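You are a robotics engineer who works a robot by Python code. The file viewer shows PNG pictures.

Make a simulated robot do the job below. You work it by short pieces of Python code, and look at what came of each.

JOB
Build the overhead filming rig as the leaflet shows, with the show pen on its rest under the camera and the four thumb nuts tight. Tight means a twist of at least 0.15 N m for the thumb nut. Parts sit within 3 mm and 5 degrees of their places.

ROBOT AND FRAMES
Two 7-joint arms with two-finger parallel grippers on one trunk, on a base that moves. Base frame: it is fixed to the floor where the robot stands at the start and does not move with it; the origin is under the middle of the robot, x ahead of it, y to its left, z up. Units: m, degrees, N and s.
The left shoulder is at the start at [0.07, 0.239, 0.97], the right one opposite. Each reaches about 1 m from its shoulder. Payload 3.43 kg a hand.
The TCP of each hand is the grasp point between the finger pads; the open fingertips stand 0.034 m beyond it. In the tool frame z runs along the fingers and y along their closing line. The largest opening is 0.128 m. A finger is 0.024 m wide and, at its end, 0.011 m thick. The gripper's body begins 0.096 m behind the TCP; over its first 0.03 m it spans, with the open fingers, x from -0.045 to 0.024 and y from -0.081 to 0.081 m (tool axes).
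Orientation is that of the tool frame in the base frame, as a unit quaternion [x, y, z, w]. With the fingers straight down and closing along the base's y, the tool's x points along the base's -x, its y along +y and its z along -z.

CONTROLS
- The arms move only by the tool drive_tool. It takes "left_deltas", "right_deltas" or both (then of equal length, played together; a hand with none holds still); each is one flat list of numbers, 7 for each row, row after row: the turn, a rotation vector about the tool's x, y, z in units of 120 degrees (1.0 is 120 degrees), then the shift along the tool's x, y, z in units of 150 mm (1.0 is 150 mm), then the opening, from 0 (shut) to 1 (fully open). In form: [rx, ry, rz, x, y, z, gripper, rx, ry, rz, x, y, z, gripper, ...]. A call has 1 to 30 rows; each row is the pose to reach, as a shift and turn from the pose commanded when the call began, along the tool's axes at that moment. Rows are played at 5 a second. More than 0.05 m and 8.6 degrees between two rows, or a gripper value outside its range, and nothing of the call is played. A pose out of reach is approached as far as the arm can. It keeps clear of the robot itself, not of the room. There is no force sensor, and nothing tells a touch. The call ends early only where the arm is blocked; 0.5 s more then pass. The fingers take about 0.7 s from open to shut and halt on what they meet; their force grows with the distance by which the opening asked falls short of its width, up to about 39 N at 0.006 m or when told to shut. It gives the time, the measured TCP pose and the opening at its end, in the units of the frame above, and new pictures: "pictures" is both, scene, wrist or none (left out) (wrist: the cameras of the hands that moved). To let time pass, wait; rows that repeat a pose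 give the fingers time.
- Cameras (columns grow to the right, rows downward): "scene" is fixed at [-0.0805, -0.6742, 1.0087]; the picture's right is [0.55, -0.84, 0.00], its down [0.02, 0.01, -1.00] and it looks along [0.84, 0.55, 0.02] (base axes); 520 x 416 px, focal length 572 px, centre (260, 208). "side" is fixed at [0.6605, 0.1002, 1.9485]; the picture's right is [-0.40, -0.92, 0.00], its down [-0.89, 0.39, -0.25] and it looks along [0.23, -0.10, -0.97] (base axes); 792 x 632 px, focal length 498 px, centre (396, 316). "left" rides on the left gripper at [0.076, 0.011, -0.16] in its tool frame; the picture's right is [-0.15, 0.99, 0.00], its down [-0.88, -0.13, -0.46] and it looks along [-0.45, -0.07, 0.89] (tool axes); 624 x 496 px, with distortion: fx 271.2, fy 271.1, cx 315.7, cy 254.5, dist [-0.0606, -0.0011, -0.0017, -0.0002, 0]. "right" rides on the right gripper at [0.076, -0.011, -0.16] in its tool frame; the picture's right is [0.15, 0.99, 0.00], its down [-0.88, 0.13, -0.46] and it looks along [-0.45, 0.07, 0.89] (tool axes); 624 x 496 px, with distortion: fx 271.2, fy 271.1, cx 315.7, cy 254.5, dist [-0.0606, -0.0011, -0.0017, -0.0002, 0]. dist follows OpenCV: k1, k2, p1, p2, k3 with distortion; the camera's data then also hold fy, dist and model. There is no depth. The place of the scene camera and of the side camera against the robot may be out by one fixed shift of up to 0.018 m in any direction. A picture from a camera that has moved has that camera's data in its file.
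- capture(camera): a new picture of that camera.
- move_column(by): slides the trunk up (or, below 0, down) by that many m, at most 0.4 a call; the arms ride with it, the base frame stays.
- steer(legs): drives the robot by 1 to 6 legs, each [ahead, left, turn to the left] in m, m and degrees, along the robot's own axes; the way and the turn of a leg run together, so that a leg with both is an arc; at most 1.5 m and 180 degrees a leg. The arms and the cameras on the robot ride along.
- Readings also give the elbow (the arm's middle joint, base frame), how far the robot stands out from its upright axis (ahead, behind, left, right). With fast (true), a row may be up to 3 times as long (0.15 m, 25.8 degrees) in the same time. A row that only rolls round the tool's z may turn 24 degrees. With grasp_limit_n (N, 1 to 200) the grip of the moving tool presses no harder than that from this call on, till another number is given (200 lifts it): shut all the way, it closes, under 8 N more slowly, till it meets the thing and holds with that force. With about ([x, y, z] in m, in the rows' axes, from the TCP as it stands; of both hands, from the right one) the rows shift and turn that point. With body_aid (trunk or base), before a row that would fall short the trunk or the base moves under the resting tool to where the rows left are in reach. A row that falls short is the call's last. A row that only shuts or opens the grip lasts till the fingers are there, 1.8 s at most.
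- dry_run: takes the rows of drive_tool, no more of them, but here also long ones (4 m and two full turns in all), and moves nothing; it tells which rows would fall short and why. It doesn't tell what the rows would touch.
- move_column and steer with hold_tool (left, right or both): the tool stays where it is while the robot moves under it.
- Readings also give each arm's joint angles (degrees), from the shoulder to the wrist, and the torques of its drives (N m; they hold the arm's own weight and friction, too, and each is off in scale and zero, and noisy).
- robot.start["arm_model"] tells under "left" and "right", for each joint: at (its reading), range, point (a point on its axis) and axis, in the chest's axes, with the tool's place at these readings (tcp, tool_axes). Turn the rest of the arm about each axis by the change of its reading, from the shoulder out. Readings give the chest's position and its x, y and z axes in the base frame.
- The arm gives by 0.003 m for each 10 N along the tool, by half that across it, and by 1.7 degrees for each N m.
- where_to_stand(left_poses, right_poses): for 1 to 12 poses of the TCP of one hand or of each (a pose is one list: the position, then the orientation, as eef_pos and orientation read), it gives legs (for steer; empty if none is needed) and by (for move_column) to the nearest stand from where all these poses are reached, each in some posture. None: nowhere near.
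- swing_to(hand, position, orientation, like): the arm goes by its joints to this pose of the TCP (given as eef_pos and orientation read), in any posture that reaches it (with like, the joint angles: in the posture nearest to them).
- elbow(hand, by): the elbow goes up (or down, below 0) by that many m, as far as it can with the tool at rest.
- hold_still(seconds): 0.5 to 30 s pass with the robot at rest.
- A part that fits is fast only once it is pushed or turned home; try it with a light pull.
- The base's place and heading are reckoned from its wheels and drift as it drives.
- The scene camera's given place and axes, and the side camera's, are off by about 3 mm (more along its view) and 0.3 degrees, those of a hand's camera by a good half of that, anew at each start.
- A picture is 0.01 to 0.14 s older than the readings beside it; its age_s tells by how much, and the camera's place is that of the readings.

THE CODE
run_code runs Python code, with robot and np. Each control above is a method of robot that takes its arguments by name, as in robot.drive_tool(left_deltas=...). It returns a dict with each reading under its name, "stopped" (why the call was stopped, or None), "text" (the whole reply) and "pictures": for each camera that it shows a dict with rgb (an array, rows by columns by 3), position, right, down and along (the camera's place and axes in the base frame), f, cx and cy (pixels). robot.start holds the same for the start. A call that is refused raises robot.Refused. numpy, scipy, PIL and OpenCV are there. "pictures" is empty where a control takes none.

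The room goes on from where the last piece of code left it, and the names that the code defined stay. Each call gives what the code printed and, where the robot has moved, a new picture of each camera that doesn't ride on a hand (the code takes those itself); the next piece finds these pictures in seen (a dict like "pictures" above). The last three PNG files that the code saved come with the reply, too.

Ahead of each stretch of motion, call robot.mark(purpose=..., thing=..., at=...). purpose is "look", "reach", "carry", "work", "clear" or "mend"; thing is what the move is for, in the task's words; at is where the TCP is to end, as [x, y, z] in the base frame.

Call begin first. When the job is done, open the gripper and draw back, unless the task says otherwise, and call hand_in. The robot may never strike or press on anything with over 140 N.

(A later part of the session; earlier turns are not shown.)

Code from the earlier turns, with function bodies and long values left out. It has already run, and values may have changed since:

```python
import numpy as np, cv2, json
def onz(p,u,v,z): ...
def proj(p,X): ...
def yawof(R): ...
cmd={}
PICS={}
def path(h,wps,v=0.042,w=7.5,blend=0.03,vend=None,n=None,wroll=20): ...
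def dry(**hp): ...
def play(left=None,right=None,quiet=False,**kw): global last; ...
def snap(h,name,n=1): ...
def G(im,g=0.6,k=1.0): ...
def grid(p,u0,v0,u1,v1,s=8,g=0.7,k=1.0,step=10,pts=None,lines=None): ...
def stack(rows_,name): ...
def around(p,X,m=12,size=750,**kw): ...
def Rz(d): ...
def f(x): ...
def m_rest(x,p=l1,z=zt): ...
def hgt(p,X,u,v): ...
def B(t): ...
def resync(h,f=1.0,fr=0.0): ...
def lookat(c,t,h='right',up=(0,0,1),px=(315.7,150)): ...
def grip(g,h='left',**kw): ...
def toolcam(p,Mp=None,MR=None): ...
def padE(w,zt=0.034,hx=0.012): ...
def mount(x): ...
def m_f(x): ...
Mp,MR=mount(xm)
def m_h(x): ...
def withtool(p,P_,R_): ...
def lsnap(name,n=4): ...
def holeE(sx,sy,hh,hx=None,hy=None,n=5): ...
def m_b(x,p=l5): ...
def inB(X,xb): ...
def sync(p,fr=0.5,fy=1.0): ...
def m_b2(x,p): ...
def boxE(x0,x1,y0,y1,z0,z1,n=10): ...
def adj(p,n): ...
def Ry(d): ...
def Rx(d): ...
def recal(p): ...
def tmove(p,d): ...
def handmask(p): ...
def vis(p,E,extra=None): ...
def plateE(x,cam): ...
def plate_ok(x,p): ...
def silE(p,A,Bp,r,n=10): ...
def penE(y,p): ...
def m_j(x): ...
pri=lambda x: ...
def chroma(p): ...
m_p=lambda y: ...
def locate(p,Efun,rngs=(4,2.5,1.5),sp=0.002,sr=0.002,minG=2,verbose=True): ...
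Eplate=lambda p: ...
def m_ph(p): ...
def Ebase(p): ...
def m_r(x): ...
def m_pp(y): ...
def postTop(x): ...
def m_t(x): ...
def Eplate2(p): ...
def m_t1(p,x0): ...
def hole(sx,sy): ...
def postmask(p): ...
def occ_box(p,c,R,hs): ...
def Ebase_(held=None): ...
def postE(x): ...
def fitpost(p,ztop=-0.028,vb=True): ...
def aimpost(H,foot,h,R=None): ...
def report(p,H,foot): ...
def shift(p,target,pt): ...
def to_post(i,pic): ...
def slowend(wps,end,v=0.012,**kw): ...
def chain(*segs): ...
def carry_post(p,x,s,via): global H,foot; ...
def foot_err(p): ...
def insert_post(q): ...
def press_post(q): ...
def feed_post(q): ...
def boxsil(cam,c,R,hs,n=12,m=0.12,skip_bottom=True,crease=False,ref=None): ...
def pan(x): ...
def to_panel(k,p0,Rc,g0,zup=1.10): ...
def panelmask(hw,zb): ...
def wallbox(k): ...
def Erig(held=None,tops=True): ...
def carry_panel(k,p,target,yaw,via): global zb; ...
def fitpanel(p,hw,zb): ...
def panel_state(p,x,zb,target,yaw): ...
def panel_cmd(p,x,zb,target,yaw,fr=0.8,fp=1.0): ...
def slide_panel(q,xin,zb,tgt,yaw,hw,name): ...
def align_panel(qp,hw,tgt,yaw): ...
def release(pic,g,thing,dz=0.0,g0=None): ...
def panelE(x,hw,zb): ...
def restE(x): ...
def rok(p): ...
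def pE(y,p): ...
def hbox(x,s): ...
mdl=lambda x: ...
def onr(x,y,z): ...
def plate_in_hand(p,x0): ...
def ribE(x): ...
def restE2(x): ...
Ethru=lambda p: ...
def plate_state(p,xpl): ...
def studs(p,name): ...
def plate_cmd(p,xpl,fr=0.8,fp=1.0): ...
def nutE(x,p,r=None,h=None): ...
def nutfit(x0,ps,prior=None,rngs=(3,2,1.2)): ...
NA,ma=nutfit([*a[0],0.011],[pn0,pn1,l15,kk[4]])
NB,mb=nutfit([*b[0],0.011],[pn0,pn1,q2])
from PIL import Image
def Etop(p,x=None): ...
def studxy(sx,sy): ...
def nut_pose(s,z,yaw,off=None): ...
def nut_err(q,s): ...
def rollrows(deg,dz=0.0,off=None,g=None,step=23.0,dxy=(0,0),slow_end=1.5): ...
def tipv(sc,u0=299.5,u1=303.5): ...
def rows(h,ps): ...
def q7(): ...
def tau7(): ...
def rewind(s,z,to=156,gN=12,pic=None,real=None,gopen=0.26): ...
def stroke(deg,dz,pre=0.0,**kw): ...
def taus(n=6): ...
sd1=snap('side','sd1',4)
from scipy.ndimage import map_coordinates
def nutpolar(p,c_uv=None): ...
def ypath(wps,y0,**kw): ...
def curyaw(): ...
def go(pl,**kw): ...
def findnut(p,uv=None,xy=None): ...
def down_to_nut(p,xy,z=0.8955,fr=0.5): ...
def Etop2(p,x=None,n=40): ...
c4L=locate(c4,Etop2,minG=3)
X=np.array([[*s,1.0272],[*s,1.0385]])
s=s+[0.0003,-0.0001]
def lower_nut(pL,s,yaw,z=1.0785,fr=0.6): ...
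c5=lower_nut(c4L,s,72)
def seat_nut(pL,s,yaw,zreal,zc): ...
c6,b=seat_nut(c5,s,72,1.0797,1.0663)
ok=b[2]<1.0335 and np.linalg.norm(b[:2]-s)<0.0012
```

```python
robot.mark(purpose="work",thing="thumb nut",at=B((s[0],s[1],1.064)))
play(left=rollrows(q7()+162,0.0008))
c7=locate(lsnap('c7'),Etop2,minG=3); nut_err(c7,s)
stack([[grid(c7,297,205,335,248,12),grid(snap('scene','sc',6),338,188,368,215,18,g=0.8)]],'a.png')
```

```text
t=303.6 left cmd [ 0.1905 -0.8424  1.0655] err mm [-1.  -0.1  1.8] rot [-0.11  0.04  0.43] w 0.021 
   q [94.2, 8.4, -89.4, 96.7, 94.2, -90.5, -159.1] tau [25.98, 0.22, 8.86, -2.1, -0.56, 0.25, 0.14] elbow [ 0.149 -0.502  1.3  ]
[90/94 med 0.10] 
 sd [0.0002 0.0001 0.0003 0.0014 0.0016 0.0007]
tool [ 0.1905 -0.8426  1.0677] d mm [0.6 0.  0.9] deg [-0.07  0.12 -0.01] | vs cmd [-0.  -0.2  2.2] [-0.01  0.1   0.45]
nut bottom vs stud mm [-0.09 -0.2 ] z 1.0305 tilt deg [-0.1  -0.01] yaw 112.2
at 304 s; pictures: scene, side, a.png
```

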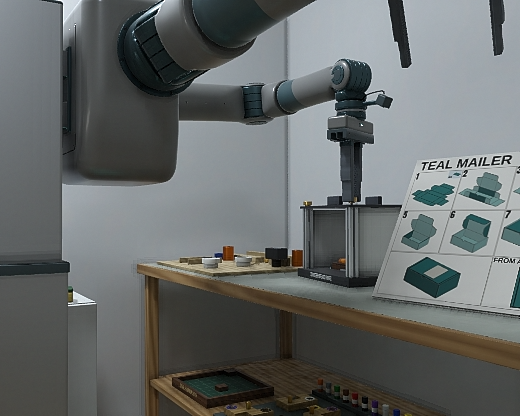

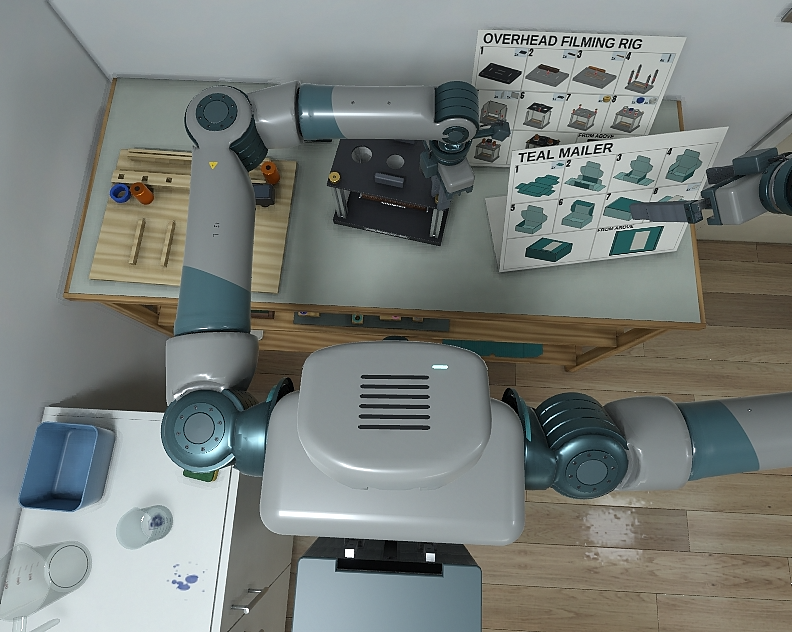

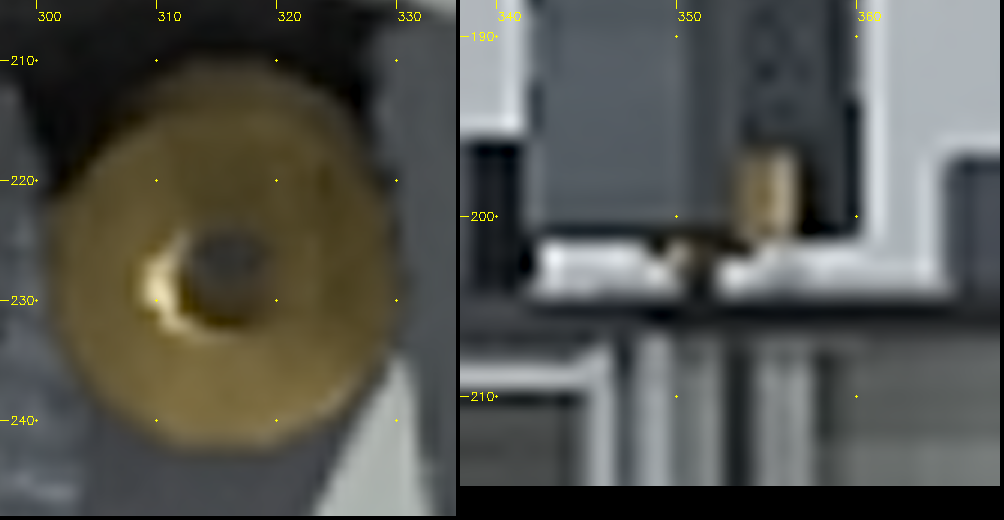

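```python
def phase14(p,verbose=True):
    tc=toolcam(p,Mp,MR); I=p['f32']
    c=np.array([-0.0005,0,0.0255]); th=np.radians(np.arange(0,360,2.)); rr=np.arange(0.0088,0.0126,0.00005)
    best=None
    for name,Y in (('c',(I[...,0]+I[...,1])/2-I[...,2]*0.75),):
      for it in range(3):
        Pp=c+np.stack([np.outer(np.cos(th),rr),np.outer(np.sin(th),rr),np.zeros((len(th),len(rr)))],-1)
        uv=proj(tc,Pp.reshape(-1,3)); V=map_coordinates(Y,[uv[:,1],uv[:,0]],order=3).reshape(len(th),-1)
        Gd=-np.gradient(V,axis=1); w=np.maximum(Gd-0.5*Gd.max(1,keepdims=True),0)+1e-9; r=(w*rr).sum(1)/w.sum(1)
        A=np.stack([np.cos(th),np.sin(th),0*th+1],1); k=np.linalg.lstsq(A,r,rcond=None)[0]; c[:2]+=k[:2]
    # luminance edges close to that circle (sharper than the colour)
    L=I@[0.3,0.59,0.11]; rr=np.arange(0.0095,0.0119,0.00004)
    Pp=c+np.stack([np.outer(np.cos(th),rr),np.outer(np.sin(th),rr),np.zeros((len(th),len(rr)))],-1)
    uv=proj(tc,Pp.reshape(-1,3)); V=map_coordinates(L,[uv[:,1],uv[:,0]],order=3).reshape(len(th),-1)
    Gd=np.abs(np.gradient(V,axis=1)); st=Gd.max(1); w=np.maximum(Gd-0.6*st[:,None],0)+1e-9; r=(w*rr).sum(1)/w.sum(1)
    from scipy.ndimage import gaussian_filter1d as gf
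    W=np.minimum(st/np.median(st),1.5)**2; j=Gd.argmax(1); W[(j<3)|(j>len(rr)-4)]=1e-3
    d=r-gf(r*W,5,mode='wrap')/gf(W,5,mode='wrap'); W=W*(np.abs(d)<0.0004)
    z=(W*d*np.exp(1j*14*th)).sum()/W.sum()*2
    nz=np.sqrt(np.mean([abs((W*d*np.exp(1j*n*th)).sum()/W.sum()*2)**2 for n in (10,11,12,16,17,18)]))
    ph=np.degrees(np.angle(z))/14%(360/14); y=yawof(p['cmd'][1]); wp=(ph-y)%(360/14)
    if verbose: print(f'yaw {y:7.1f} phase in hand {ph:5.1f} in room {wp:5.1f} amp {abs(z)*1000:.3f} noise {nz*1000:.3f} c {(c[:2]*1000).round(2)} w {p["w"]}')
    return ph,wp,abs(z)/nz
for k in ['n4','n5','n6','n7','n8','n9','n10','n11','n12','n13','n14','n15','n16','n17','n18','n19','n20','n21_0','n21_1','n21_2','n21_3','n22','n23_0','n23_1','n24','n25']:
    print(k,end=' '); phase14(PICS[k])
def turn(s,z,gN=15,pre=0.0005,end=-162):
    rewind(s,z,to=163,gN=gN); a=lsnap('_a'); stroke(q7()-end,0.0009,pre=pre); b=lsnap('_b'); phase14(a); phase14(b); return a,b
R_=[turn(s,1.0658,pre=0.0012),turn(s,1.0652),turn(s,1.0648)]
q=locate(R_[-1][1],Etop2,minG=3)
stack([[grid(r[1],297,210,335,248,12) for r in R_]+[grid(snap('scene','sc',6),338,188,368,215,16,g=0.8)]],'a.png')
```

```text
n4 yaw    88.0 phase in hand  14.2 in room   3.3 amp 0.057 noise 0.041 c [1.15 0.1 ] w 0.0209
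n5 yaw    88.0 phase in hand   9.9 in room  24.7 amp 0.045 noise 0.042 c [ 0.92 -0.02] w 0.0209
n6 yaw    88.0 phase in hand   8.1 in room  23.0 amp 0.038 noise 0.044 c [ 1.05 -0.11] w 0.0209
n7 yaw    88.0 phase in hand   9.4 in room  24.3 amp 0.073 noise 0.050 c [ 0.85 -0.15] w 0.0209
n8 yaw    88.0 phase in hand   8.2 in room  23.0 amp 0.085 noise 0.053 c [ 0.82 -0.11] w 0.0209
n9 yaw   -68.0 phase in hand   9.5 in room   0.4 amp 0.069 noise 0.059 c [ 0.42 -0.13] w 0.0209
n10 yaw   134.0 phase in hand   8.1 in room   2.6 amp 0.015 noise 0.061 c [0.27 0.28] w 0.0209
n11 yaw    85.1 phase in hand  13.7 in room   5.7 amp 0.093 noise 0.035 c [-0.84 -0.11] w 0.0213
n12 yaw   133.1 phase in hand  17.3 in room  12.8 amp 0.035 noise 0.057 c [-1.36  0.23] w 0.0213
n13 yaw    88.9 phase in hand  18.6 in room   6.8 amp 0.105 noise 0.048 c [-0.86  0.  ] w 0.0213
n14 yaw   132.9 phase in hand  20.0 in room  15.6 amp 0.071 noise 0.047 c [-1.24  0.26] w 0.0213
n15 yaw    89.2 phase in hand  24.6 in room  12.5 amp 0.076 noise 0.043 c [-0.21  0.08] w 0.0211
n16 yaw   -68.8 phase in hand  21.6 in room  13.2 amp 0.028 noise 0.053 c [-0.45  0.01] w 0.0211
n17 yaw   133.2 phase in hand  25.2 in room  20.6 amp 0.128 noise 0.054 c [-0.68  0.2 ] w 0.0211
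n18 yaw    89.0 phase in hand   7.4 in room  21.2 amp 0.140 noise 0.078 c [-0.3   0.07] w 0.0211
n19 yaw   133.0 phase in hand  16.3 in room  11.9 amp 0.056 noise 0.035 c [-1.03  0.24] w 0.0211
n20 yaw    88.6 phase in hand  23.2 in room  11.7 amp 0.113 noise 0.059 c [-0.71  0.07] w 0.0213
n21_0 yaw     9.6 phase in hand  21.8 in room  12.2 amp 0.056 noise 0.042 c [ 0.85 -0.  ] w 0.0209
n21_1 yaw   -69.4 phase in hand  21.3 in room  13.6 amp 0.051 noise 0.045 c [ 0.58 -0.17] w 0.0209
n21_2 yaw  -148.4 phase in hand  17.1 in room  11.2 amp 0.132 noise 0.048 c [-0.32 -0.25] w 0.0211
n21_3 yaw   132.6 phase in hand  12.9 in room   8.9 amp 0.038 noise 0.039 c [-1.4   0.21] w 0.0213
n22 yaw  -166.1 phase in hand   3.0 in room  14.8 amp 0.110 noise 0.033 c [-0.88  0.1 ] w 0.0206
n23_0 yaw   178.9 phase in hand  13.0 in room  14.1 amp 0.081 noise 0.033 c [-1.09 -0.03] w 0.0207
n23_1 yaw   163.9 phase in hand   0.9 in room  17.0 amp 0.079 noise 0.028 c [-1.79  0.12] w 0.0211
n24 yaw   153.9 phase in hand  18.1 in room  18.5 amp 0.106 noise 0.031 c [-1.18  0.14] w 0.021
n25 yaw   153.9 phase in hand  17.3 in room  17.7 amp 0.080 noise 0.017 c [-1.66  0.04] w 0.0216
t=308.8 left cmd [ 0.1906 -0.8428  1.0658] err mm [-0.1  1.4 -0.7] rot [-0.09  0.07  0.21] w 0.0208 
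   q [106.0, 7.0, -104.6, 96.9, 104.6, -75.9, 160.6] tau [28.42, 2.04, 11.68, -4.16, -0.35, 0.06, 0.12] elbow [ 0.132 -0.512  1.378]
t=312.6 left cmd [ 0.1906 -0.8428  1.0637] err mm [0.4 1.  0.5] rot [ 0.08  0.21 -0.07] w 0.0208 
   q [94.0, 8.2, -89.2, 96.5, 94.1, -90.9, -160.1] tau [28.29, -1.43, 11.99, -2.14, -0.7, 0.44, 0.05] elbow [ 0.148 -0.503  1.293]
yaw    74.0 phase in hand   1.3 in room   4.4 amp 0.030 noise 0.045 c [-0.61 -0.22] w 0.0208
yaw   111.4 phase in hand  12.4 in room   3.8 amp 0.043 noise 0.043 c [-0.68  0.1 ] w 0.0208
t=317.7 left cmd [ 0.1906 -0.8428  1.0652] err mm [ 0.   0.4 -0.2] rot [-0.26  0.22  0.2 ] w 0.021 
   q [105.3, 7.1, -103.7, 96.7, 104.2, -76.7, 160.5] tau [29.51, 3.25, 11.27, -5.03, -0.67, 0.23, 0.07] elbow [ 0.135 -0.513  1.371]
t=321.5 left cmd [ 0.1906 -0.8428  1.0638] err mm [0.9 1.  0.3] rot [0.08 0.21 0.02] w 0.021 
   q [94.3, 8.3, -89.6, 96.6, 94.4, -90.4, -160.0] tau [28.67, 0.06, 11.7, -3.25, -0.92, -0.01, 0.09] elbow [ 0.149 -0.506  1.298]
yaw    73.9 phase in hand  24.7 in room   2.3 amp 0.093 noise 0.041 c [-1.09 -0.28] w 0.021
yaw   111.4 phase in hand  23.2 in room  14.7 amp 0.105 noise 0.039 c [-1.23  0.09] w 0.021
t=327.5 left cmd [ 0.1906 -0.8428  1.0648] err mm [ 0.5 -0.9 -1.5] rot [0.23 0.1  0.05] w 0.021 
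   q [105.2, 6.8, -103.8, 96.7, 103.9, -76.8, 160.9] tau [29.19, 3.02, 11.74, -4.03, -0.72, 0.15, 0.04] elbow [ 0.134 -0.516  1.372]
t=331.3 left cmd [ 0.1906 -0.8428  1.0634] err mm [-0.3  0.5 -1.3] rot [ 0.21 -0.08 -0.21] w 0.021 
   q [94.0, 8.2, -89.4, 96.7, 93.9, -90.8, -160.0] tau [31.34, 0.81, 12.69, -3.15, -1.14, 0.02, 0.12] elbow [ 0.146 -0.503  1.294]
yaw    74.2 phase in hand  12.2 in room  15.1 amp 0.068 noise 0.034 c [-1.52 -0.18] w 0.021
yaw   111.3 phase in hand   9.9 in room   1.5 amp 0.101 noise 0.056 c [-1.43  0.05] w 0.021
[90/90 med 0.19] 
 sd [0.0001 0.0001 0.0003 0.0014 0.0015 0.0008]
tool [ 0.1908 -0.8431  1.0632] d mm [-0.   0.4  1.4] deg [-0.06  0.1   0.07] | vs cmd [ 0.2 -0.4 -0.2] [ 0.18  0.16 -0.11]
at 331 s; pictures: scene, side, a.png
```

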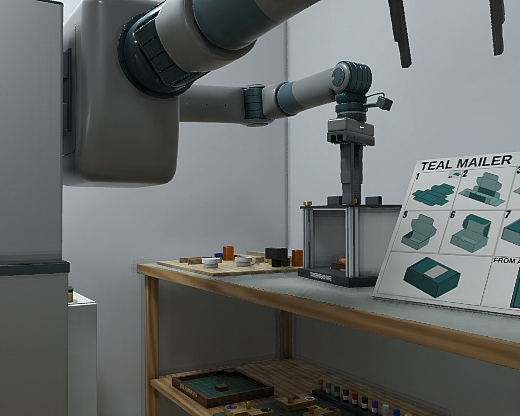

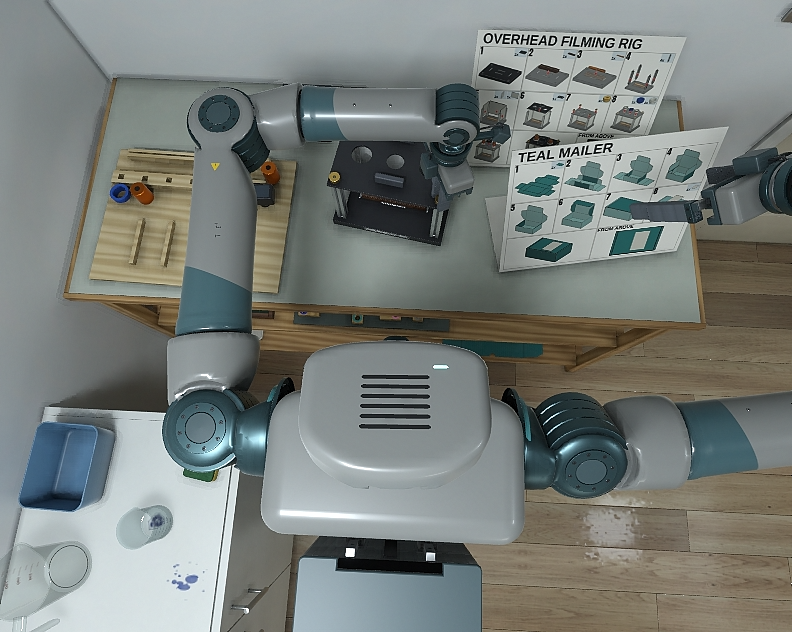

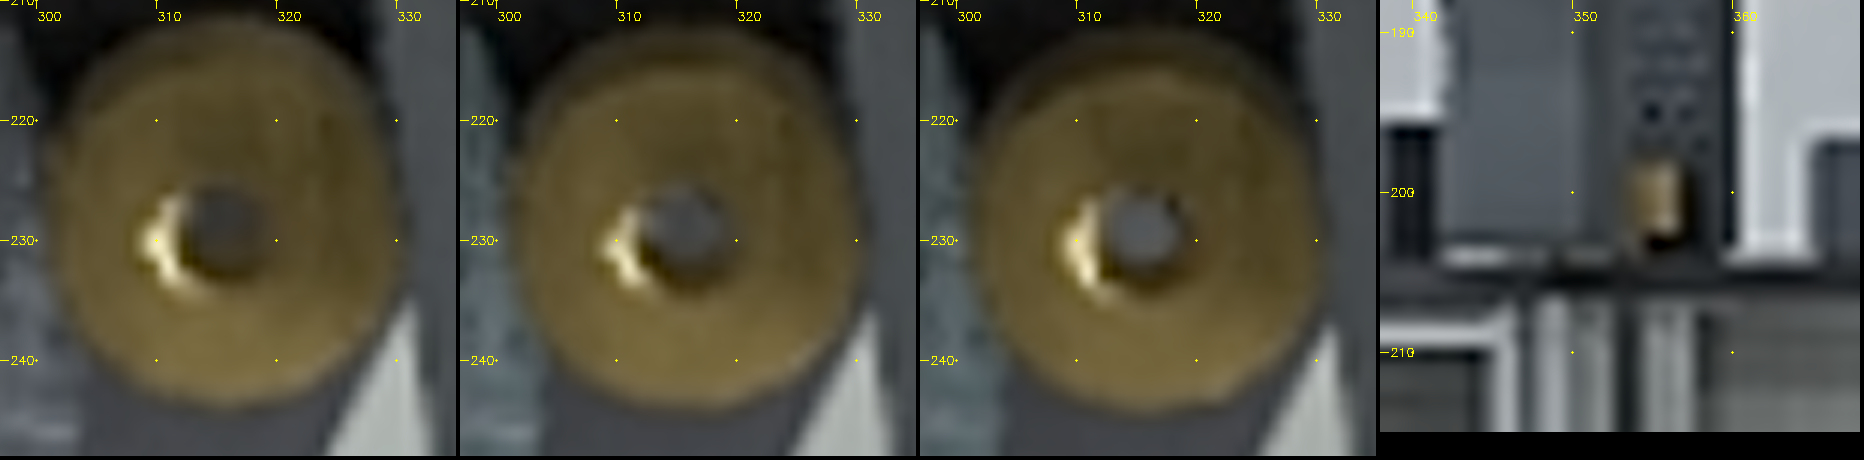

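```python
def final_turn(s,z=1.0653,gN=32):
    rewind(s,z,to=163,gN=gN); a=lsnap('_a',6)
    stroke(q7()+151,0.0008); b=lsnap('_b',8)
    stroke(13,0.0); c=lsnap('_c',8)
    for p in(a,b,c): phase14(p)
    return a,b,c
F2=final_turn(s)
sd2=snap('side','sd2',4)
stack([[grid(p,297,210,335,248,12) for p in F2],[grid(sd1,320,105,470,255,4,step=20),grid(sd2,320,105,470,255,4,step=20)]],'a.png')
```

```text
t=336.4 left cmd [ 0.1906 -0.8428  1.0653] err mm [ 0.   0.7 -1.5] rot [0.07 0.09 0.25] w 0.0211 
   q [105.2, 7.0, -103.7, 96.8, 103.9, -76.8, 160.9] tau [29.61, 3.29, 11.71, -3.44, -0.7, 0.21, 0.13] elbow [ 0.134 -0.513  1.372]
t=340.0 left cmd [ 0.1906 -0.8428  1.0645] err mm [ 0.   0.2 -0.7] rot [-0.03 -0.11  0.26] w 0.0209 
   q [93.6, 8.3, -89.1, 96.9, 93.5, -90.8, -148.7] tau [28.07, 0.2, 10.6, -1.98, -0.44, -0.04, -0.02] elbow [ 0.145 -0.501  1.295]
t=340.8 left cmd [ 0.1906 -0.8428  1.0645] err mm [-0.8 -0.3  0.6] rot [0.02 0.36 0.29] w 0.0206 
   q [94.1, 8.2, -89.2, 96.4, 94.4, -90.7, -162.1] tau [29.83, 1.01, 11.62, -2.19, -0.93, -0.2, 0.03] elbow [ 0.145 -0.502  1.296]
yaw    74.0 phase in hand  25.7 in room   3.1 amp 0.123 noise 0.028 c [-0.28 -0.12] w 0.0211
yaw   122.1 phase in hand  21.4 in room   2.1 amp 0.055 noise 0.040 c [-0.96  0.18] w 0.0209
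yaw   109.1 phase in hand   7.0 in room   0.8 amp 0.075 noise 0.043 c [-1.4   0.18] w 0.0206
at 341 s; pictures: scene, side, a.png
```

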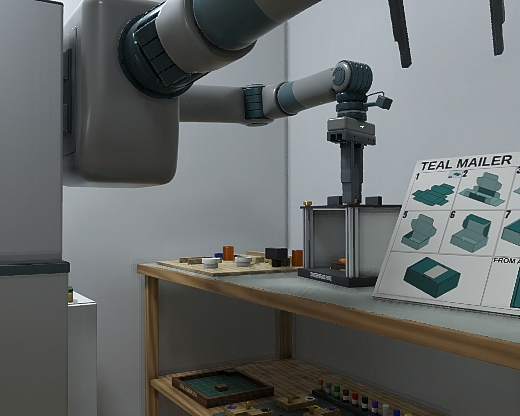

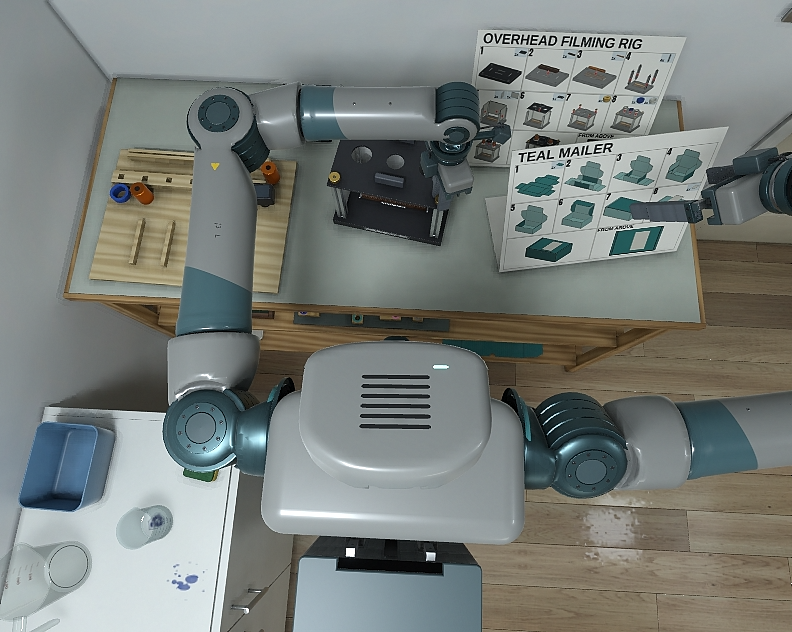

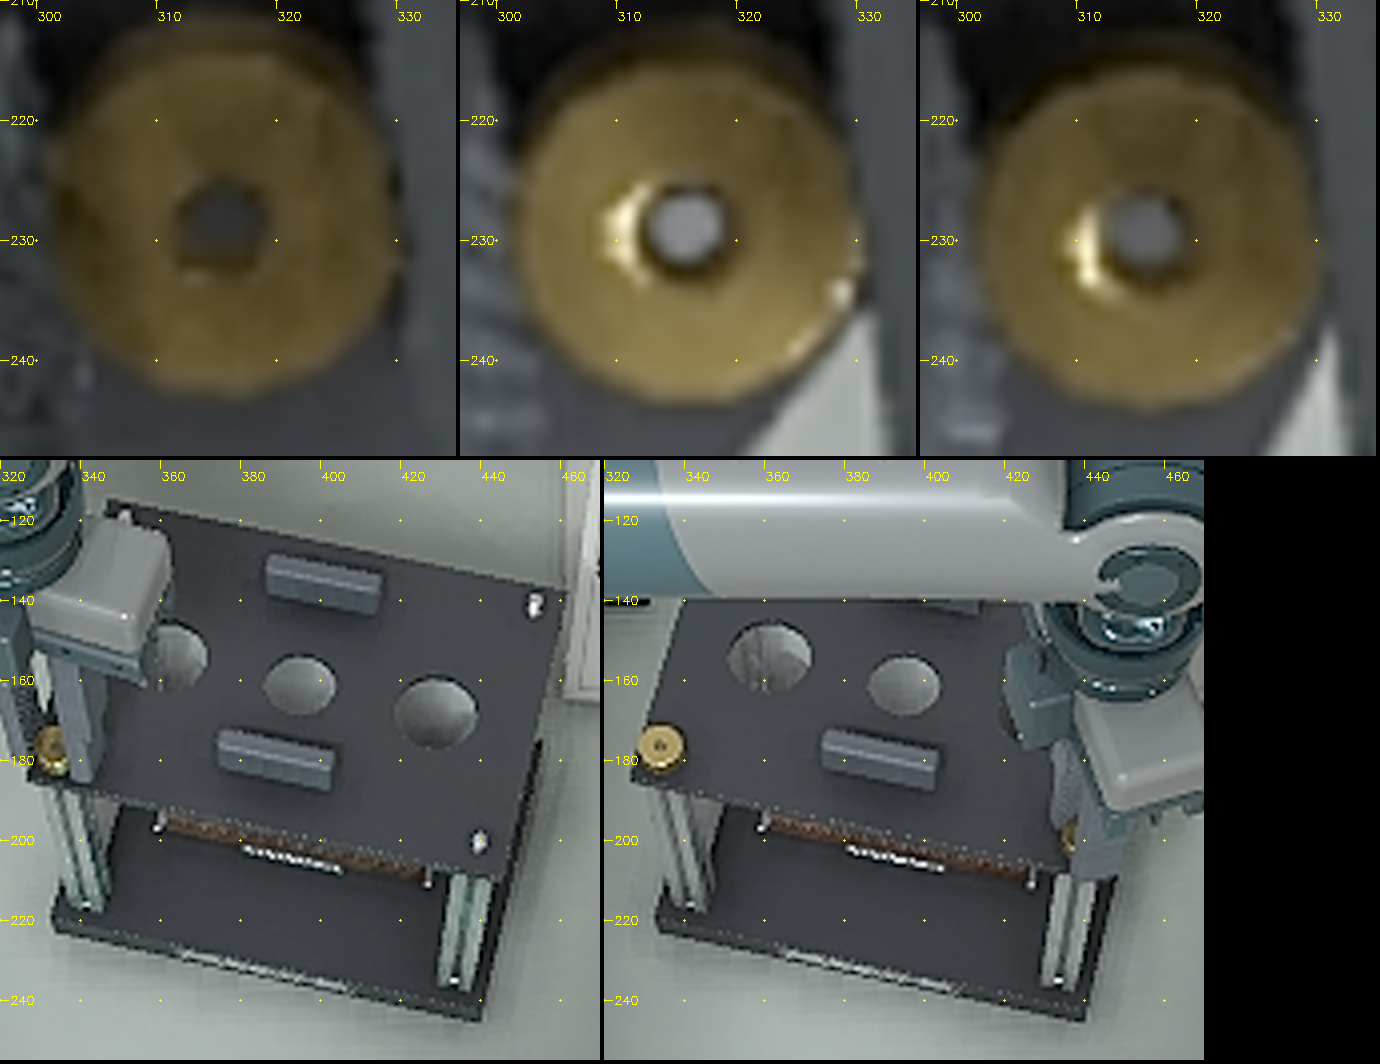

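```python
def leave_nut():
    p0,R0,g=cmd['left']; p0=p0.copy()
    robot.mark(purpose="clear",thing="thumb nut",at=B((p0[0],p0[1],1.10)))
    play(left=[(p0,R0,0.26)],quiet=True); return p0,curyaw()
p0,y0=leave_nut(); print(y0,NA,NB)
robot.mark(purpose="reach",thing="thumb nut",at=B((NA[0],NA[1],0.895)))
pl=ypath([((p0[0],p0[1],1.108),y0+5,0.26),((0.275,-0.50,1.10),y0+115,0.26),((NA[0],NA[1]-0.01,0.98),-64,0.26),((NA[0],NA[1],0.93),-60,0.26)],y0,v=0.042,w=13,blend=0.025)
print(len(pl)); dry(left=pl); play(left=pl,fast=True)
a1=lsnap('a1')
Image.fromarray(G(cv2.resize(a1['f32'],(1248,992),interpolation=cv2.INTER_CUBIC),0.8,1.0)).save('a.png')
print(proj(a1,np.array([[NA[0],NA[1],0.8705],[NB[0],NB[1],0.8705]])))
```

```text
-250.89999999999998 [ 0.3165 -0.2953  0.8713  0.0108] [ 0.3268 -0.378   0.8707  0.011 ]
18
every row is in reach
t=345.6 left cmd [ 0.3165 -0.2953  0.93  ] err mm [-0.7  1.5 -4.1] rot [-0.03 -0.11  0.01] w 0.0336 
   q [84.4, 54.7, -97.0, 75.7, 89.7, -77.6, -38.4] tau [26.12, 0.96, 11.53, -0.59, -0.15, 0.04, 0.13] elbow [-0.007 -0.206  1.234]
[[316.0816 218.4662]
 [294.3891 297.4868]]
at 346 s; pictures: scene, side, a.png
```

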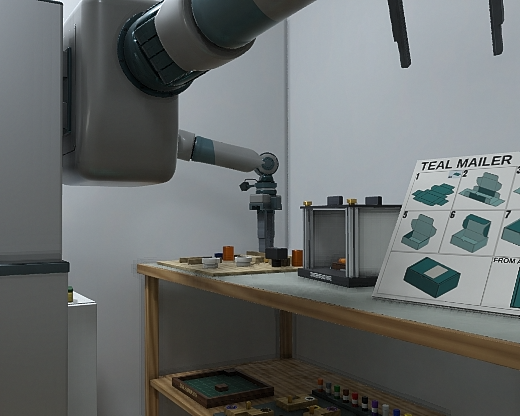

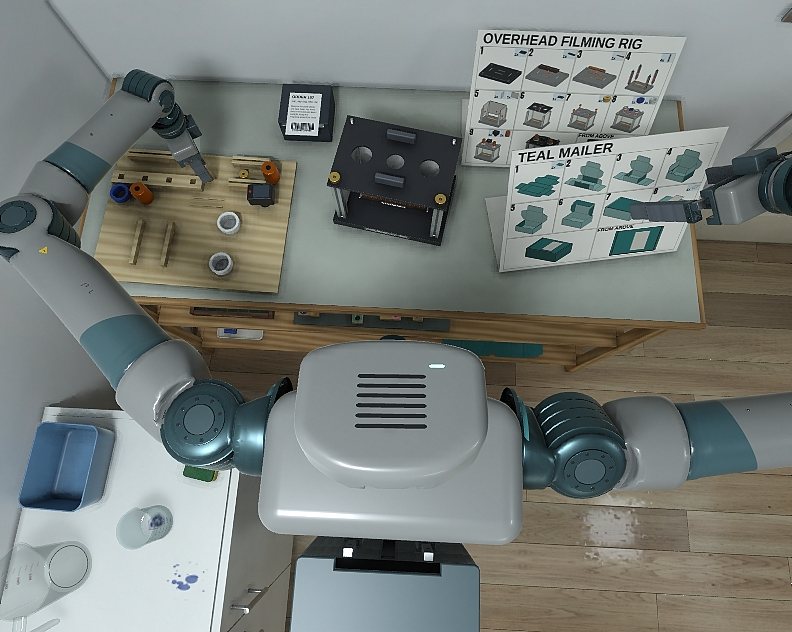

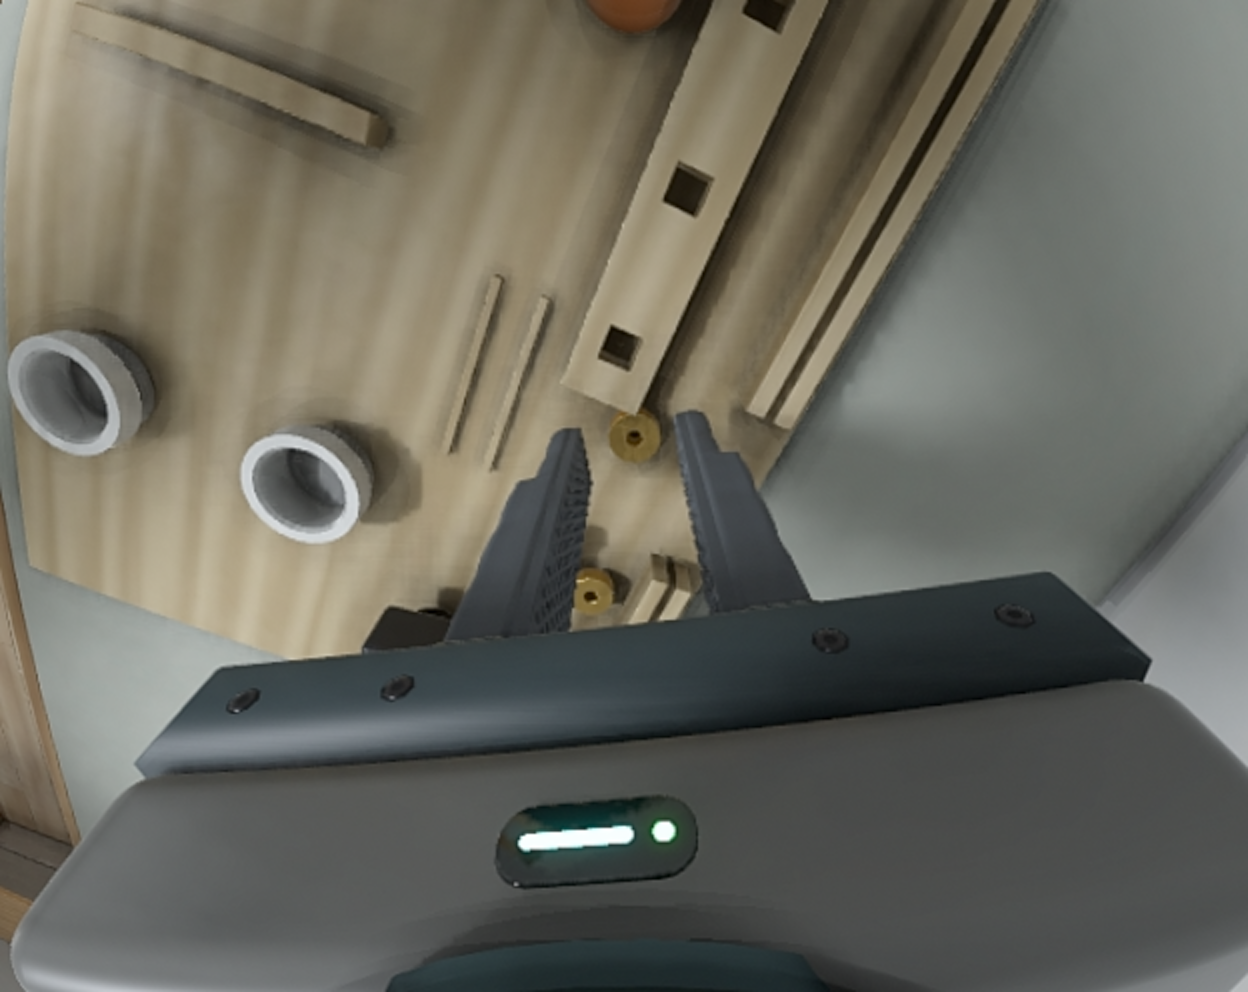

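```python
x,m=findnut(a1,(317.2,218.5))
c=np.array([x[0],x[1],0.8745]); Rt=a1['tool'][1]
pts=[onz(a1,u,v,0.8745) for u,v in [(280.5,191.2),(318.7,207.2),(335,168)]]
for P_ in pts: print(P_.round(4),(Rt.T@(P_-c)*1000).round(1))
stack([[grid(a1,270,160,360,245,10,pts=np.vstack([m[0][1][:,:3],pts]))]],'a.png')
```

```text
[15/16 med 0.12] 
 sd [0.0001 0.0002 0.0001 0.0001]
nut [ 0.3172 -0.2954  0.8705  0.0106] from pixel [ 0.3174 -0.2949  0.8705] in tool [-3.36  0.51 55.02]
[ 0.2819 -0.2833  0.8745] [ 28.2 -24.4  -0.1]
[ 0.3144 -0.2843  0.8745] [11.   3.2 -0. ]
[ 0.3143 -0.2515  0.8745] [39.4 19.6 -0.1]
at 346 s; pictures: a.png
```

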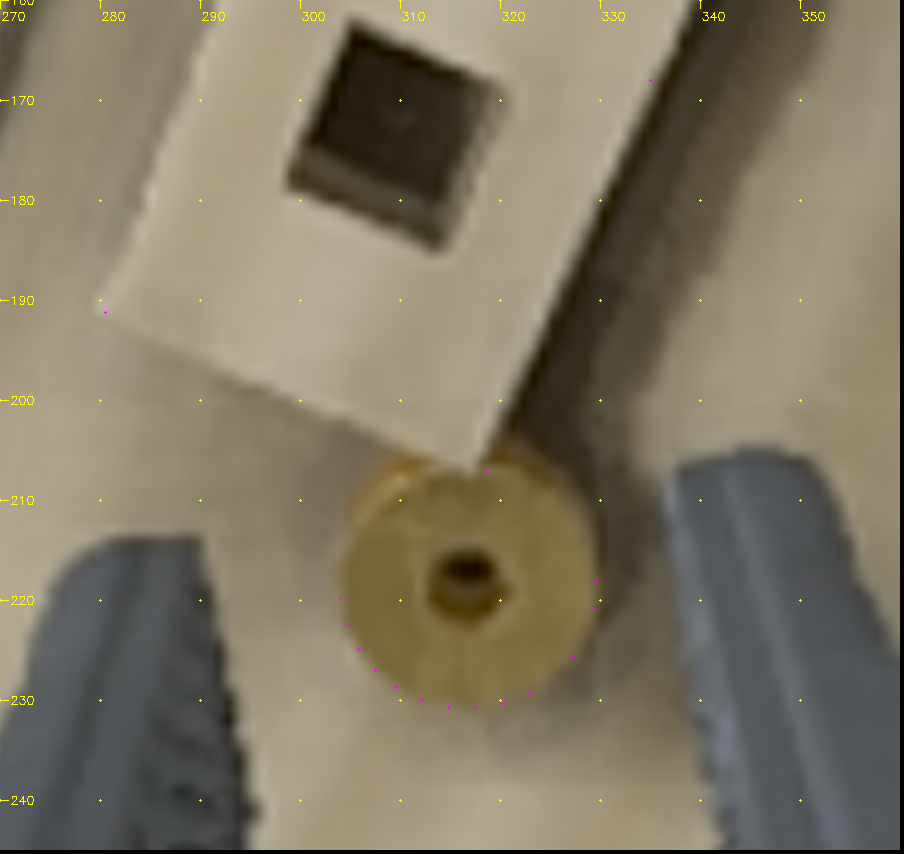

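```python
def down_to_nut(p,xy,z=0.8955,fr=0.6):
    c0=cmd['left'][0].copy(); sync(p,0.5,0.7); cmd['left'][0]=cmd['left'][0]*fr+c0*(1-fr)
    p0,Rc,g=cmd['left']; tg=np.array([xy[0],xy[1],z])
    play(left=path('left',[(np.array([tg[0],tg[1],0.914]),Rc,g),(tg,Rc,0.25)],v=0.014,blend=0.006))
    q=lsnap('_d'); return findnut(q,xy=xy)+(q,)
x,m,a2=down_to_nut(a1,(0.3173,-0.2952))
t=a2['tool'][1].T@(x[:3]-a2['tool'][0])
if abs(t[0])<0.0018 and abs(t[1])<0.002 and t[2]<0.0275:
    grip(0.0,grasp_limit_n=18); a3=lsnap('a3'); x,m=findnut(a3,xy=x[:2]); phase14(a3)
    stack([[around(a3,m[0][1][:,:3],m=25,size=700)]],'a.png')
else: stack([[around(a2,m[0][1][:,:3],m=25,size=700)]],'a.png')
```

```text
t=347.6 left cmd [ 0.3173 -0.2952  0.8955] err mm [-0.6 -0.6  1.1] rot [-0.14  0.09 -0.07] w 0.0318 
   q [83.4, 53.4, -99.7, 74.0, 90.4, -74.4, -38.8] tau [26.78, 2.42, 11.21, -0.7, -0.21, 0.12, 0.13] elbow [ 0.001 -0.207  1.224]
[16/16 med 0.15] 
 sd [0.0001 0.0001 0.0001 0.0001]
nut [ 0.3171 -0.2961  0.8705  0.0108] from pixel [ 0.3173 -0.2952  0.8705] in tool [-0.71 -0.06 25.37]
t=349.1 left cmd [ 0.3173 -0.2952  0.8955] err mm [-0.8 -0.9  1.1] rot [-0.07 -0.05 -0.07] w 0.021 
   q [83.3, 53.5, -99.5, 74.2, 90.4, -74.2, -38.8] tau [27.01, 0.92, 10.79, -0.83, -0.14, 0.15, 0.26] elbow [-0.004 -0.206  1.221]
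[3/7 med 0.17] 
 sd [0.0004 0.0004 0.0001 0.0001]
nut [ 0.316  -0.2974  0.8705  0.0107] from pixel [ 0.3171 -0.2961  0.8705] in tool [-1.21 -0.71 25.  ]
yaw   -59.9 phase in hand  16.6 in room  25.1 amp 0.070 noise 0.055 c [0.42 0.05] w 0.021
at 349 s; pictures: scene, side, a.png
```

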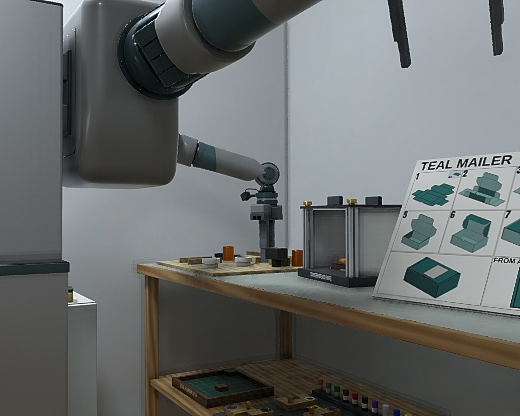

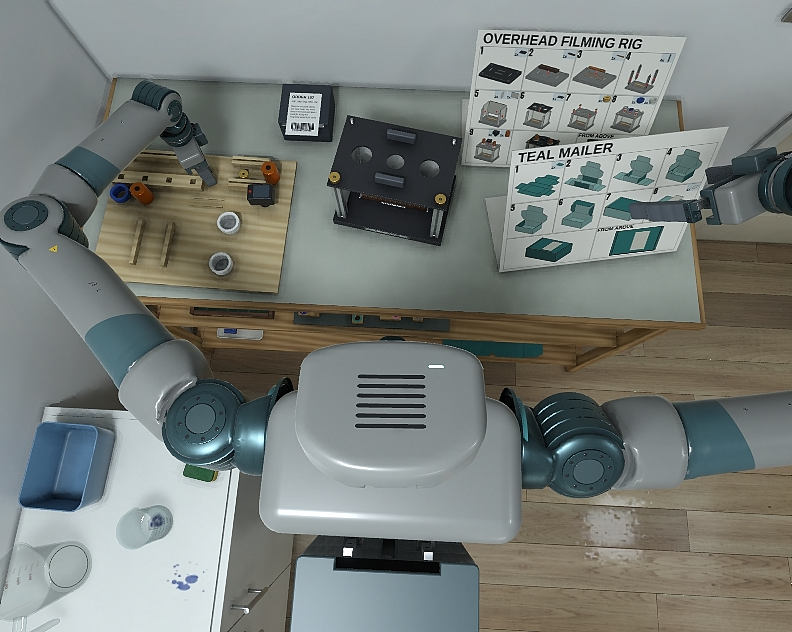

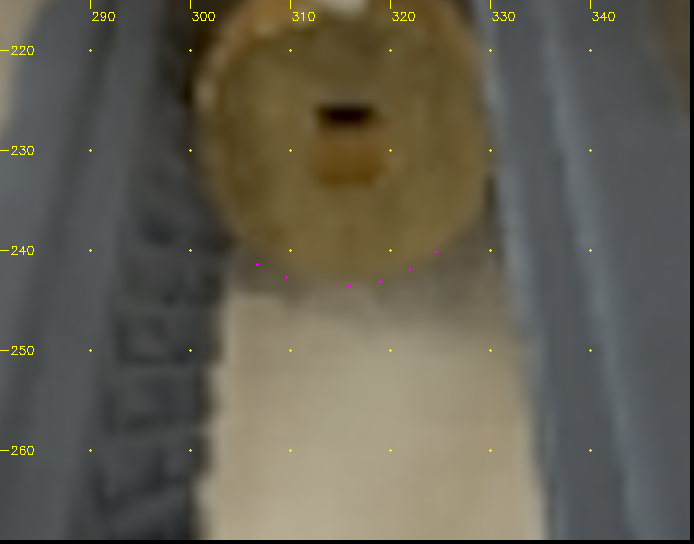

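```python
NUT=np.array([-0.0006,0.0001,0.0252])
s=studxy(1,1); print(s)
p0,Rc,g=cmd['left']
robot.mark(purpose="carry",thing="thumb nut",at=B((s[0],s[1],1.067)))
pl=ypath([(p0+[0.002,-0.004,0.06],-57,0),((0.345,-0.49,1.108),35,0),((s[0],s[1],1.113),110,0)],-60,v=0.043,w=8.2,blend=0.03)
print(len(pl)); dry(left=pl); go(pl)
a4=lsnap('a4'); a4L=locate(a4,Etop2,minG=3); nut_err(a4L,s); phase14(a4)
X=np.array([[*s,1.0272],[*s,1.0385]])
stack([[grid(a4L,200,10,500,260,3,pts=a4L['E'][:,:3],step=20),grid(a4L,298,176,340,246,11,pts=X)]],'a.png')
```

```text
[ 0.3688 -0.6526]
24
every row is in reach
t=354.4 left cmd [ 0.3688 -0.6526  1.113 ] err mm [ 0.3 -0.6  1.5] rot [ 0.09  0.21 -0.29] w 0.0209 
   q [102.5, 20.4, -98.8, 71.1, 102.3, -89.6, 159.8] tau [32.93, -3.09, 11.16, -2.57, -0.15, 0.23, 0.13] elbow [ 0.123 -0.413  1.346]
[97/119 med 0.10] 
 sd [0.0001 0.0002 0.0003 0.0013 0.0015 0.0008]
tool [ 0.3701 -0.6527  1.1149] d mm [1.4 0.8 1.1] deg [-0.01 -0.   -0.1 ] | vs cmd [ 1.3 -0.1  1.9] [ 0.24 -0.02 -0.29]
nut bottom vs stud mm [1.01 0.58] z 1.0777 tilt deg [0.02 0.24] yaw 109.7
yaw   110.0 phase in hand  17.7 in room  10.5 amp 0.098 noise 0.090 c [ 0.75 -0.33] w 0.0209
at 354 s; pictures: scene, side, a.png
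```

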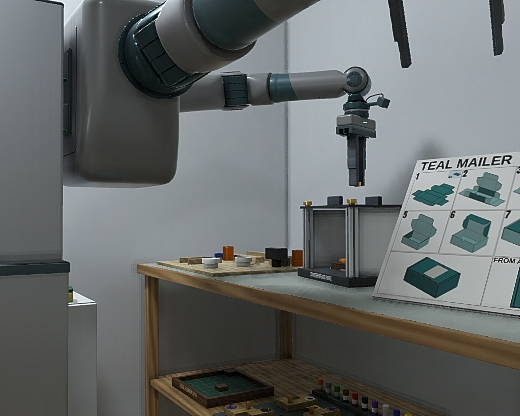

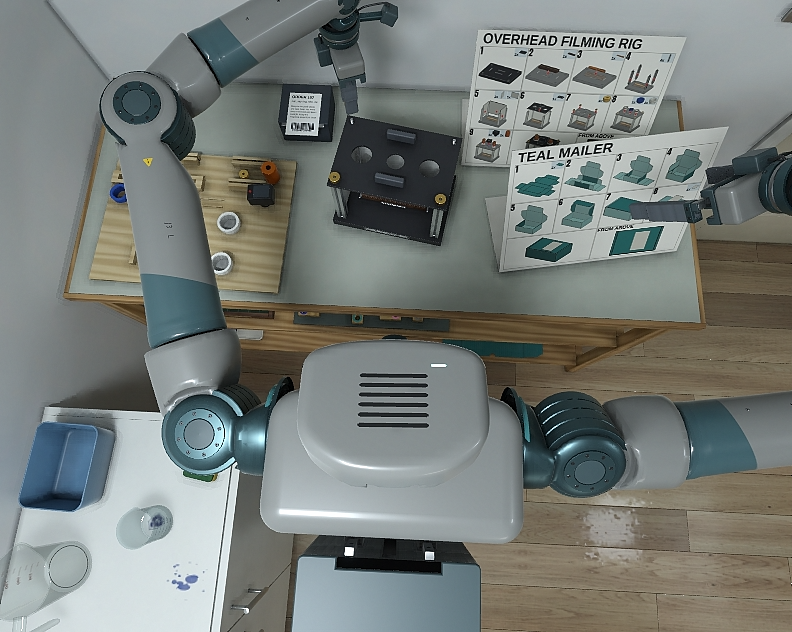

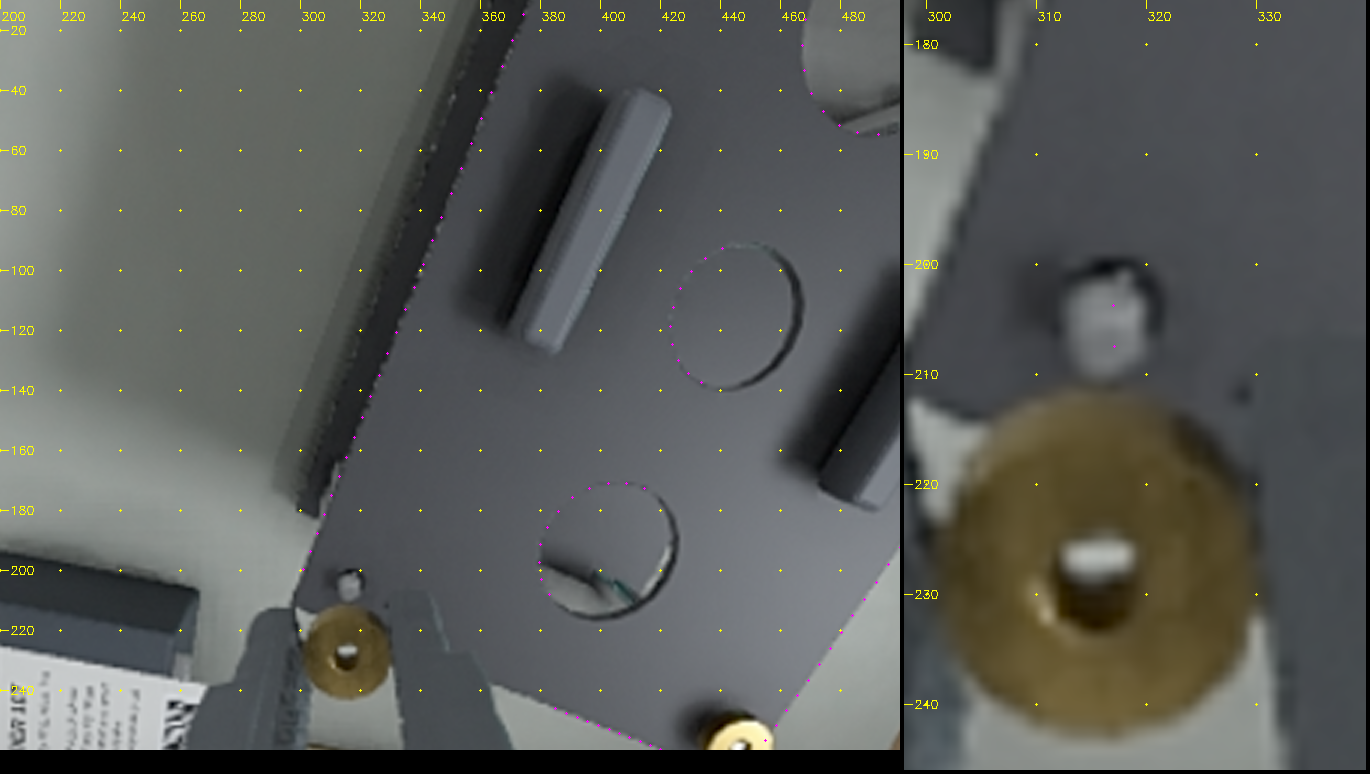

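```python
s=s+[0.0007,0.0003]; X=np.array([[*s,1.0272],[*s,1.0385]])
a5=lower_nut(a4L,s,110)
b=nut_err(a5,s)
if np.linalg.norm(b[:2]-s)<0.0012:
    a6,b=seat_nut(a5,s,110,a5['tool'][0][2]-0.0003,1.0663)
    stack([[grid(a6,297,195,340,248,12,pts=X),grid(snap('scene','sc',6),340,188,372,215,22,g=0.8)]],'a.png')
```

```text
t=355.9 left cmd [ 0.3698 -0.6529  1.0785] err mm [-1.4 -1.6  0.5] rot [0.15 0.06 0.36] w 0.0209 
   q [99.7, 20.6, -99.3, 72.1, 100.3, -87.2, 161.1] tau [32.85, -2.67, 11.36, -2.53, -0.11, 0.05, 0.12] elbow [ 0.125 -0.411  1.326]
[85/97 med 0.11] 
 sd [0.0001 0.0002 0.0002 0.0012 0.0013 0.0008]
tool [ 0.3702 -0.6548  1.0789] d mm [1.5 0.5 0.8] deg [ 0.02  0.02 -0.15] | vs cmd [ 0.3 -1.9  0.4] [0.27 0.05 0.16]
nut bottom vs stud mm [ 0.31 -1.77] z 1.0417 tilt deg [-0.05  0.27] yaw 110.2
nut bottom vs stud mm [ 0.31 -1.77] z 1.0417 tilt deg [-0.05  0.27] yaw 110.2
at 356 s; pictures: scene, side
```

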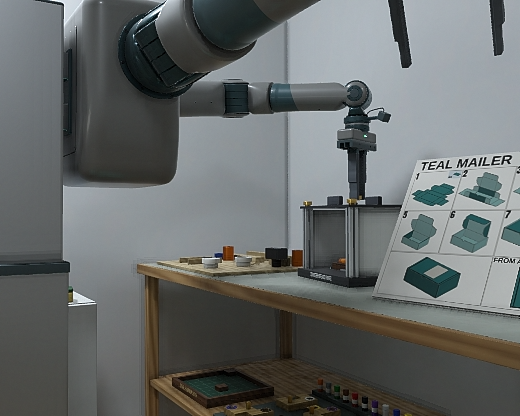

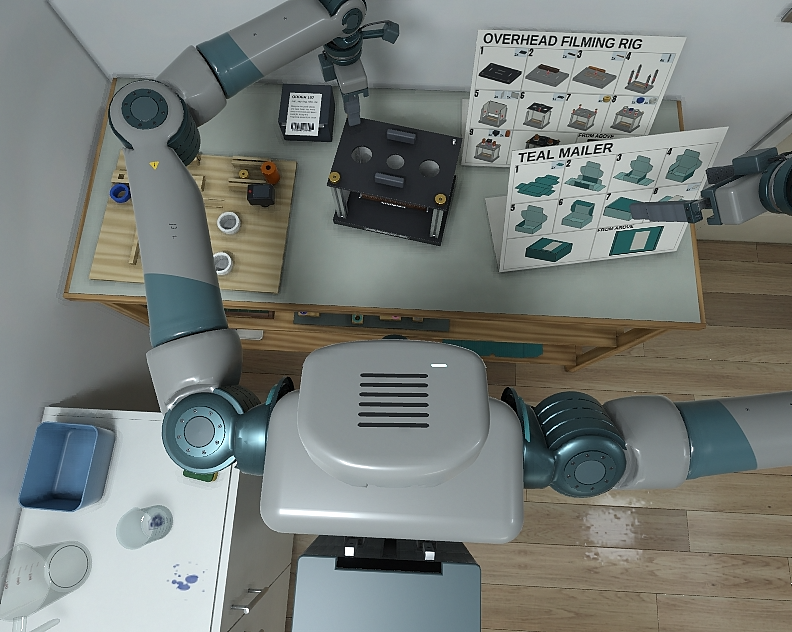

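```python
def seat_nut(pL,s,yaw,zreal,zc,fr=0.75):
    c0=cmd['left'][0].copy(); sync(pL,0.5,0.7); cmd['left'][0][:2]=cmd['left'][0][:2]*fr+c0[:2]*(1-fr); cmd['left'][0][2]=zreal
    P1,R1=nut_pose(s,zc,yaw); z0=zreal
    pl=[(np.array([P1[0],P1[1],z]),R1,0) for z in (z0-0.0008,z0-0.0025,z0-0.005,z0-0.008,(z0-0.008+2*zc)/3,zc)]
    play(left=pl)
    q=locate(lsnap('_s'),Etop2,minG=3); b=nut_err(q,s); return q,b
a6,b=seat_nut(a5,s,110,a5['tool'][0][2]-0.0002,1.0663)
stack([[grid(a6,297,195,340,248,12,pts=X),grid(snap('scene','sc',6),340,188,372,215,22,g=0.8)]],'a.png')
```

```text
t=357.5 left cmd [ 0.3698 -0.6529  1.0663] err mm [-1.3  0.4  1.5] rot [-0.11  0.04  0.29] w 0.0209 
   q [98.6, 20.9, -99.2, 72.3, 99.7, -86.4, 161.0] tau [30.74, -4.02, 10.48, -2.35, -0.28, 0.86, 0.05] elbow [ 0.127 -0.412  1.32 ]
[80/90 med 0.10] 
 sd [0.0001 0.0002 0.0002 0.0012 0.0012 0.0009]
tool [ 0.3695 -0.6525  1.0678] d mm [1.  0.7 0.3] deg [ 0.08 -0.02 -0.02] | vs cmd [-0.3  0.4  1.5] [-0.05  0.    0.2 ]
nut bottom vs stud mm [-0.3   0.32] z 1.0306 tilt deg [-0.   -0.05] yaw 110.2
at 358 s; pictures: scene, side, a.png
```

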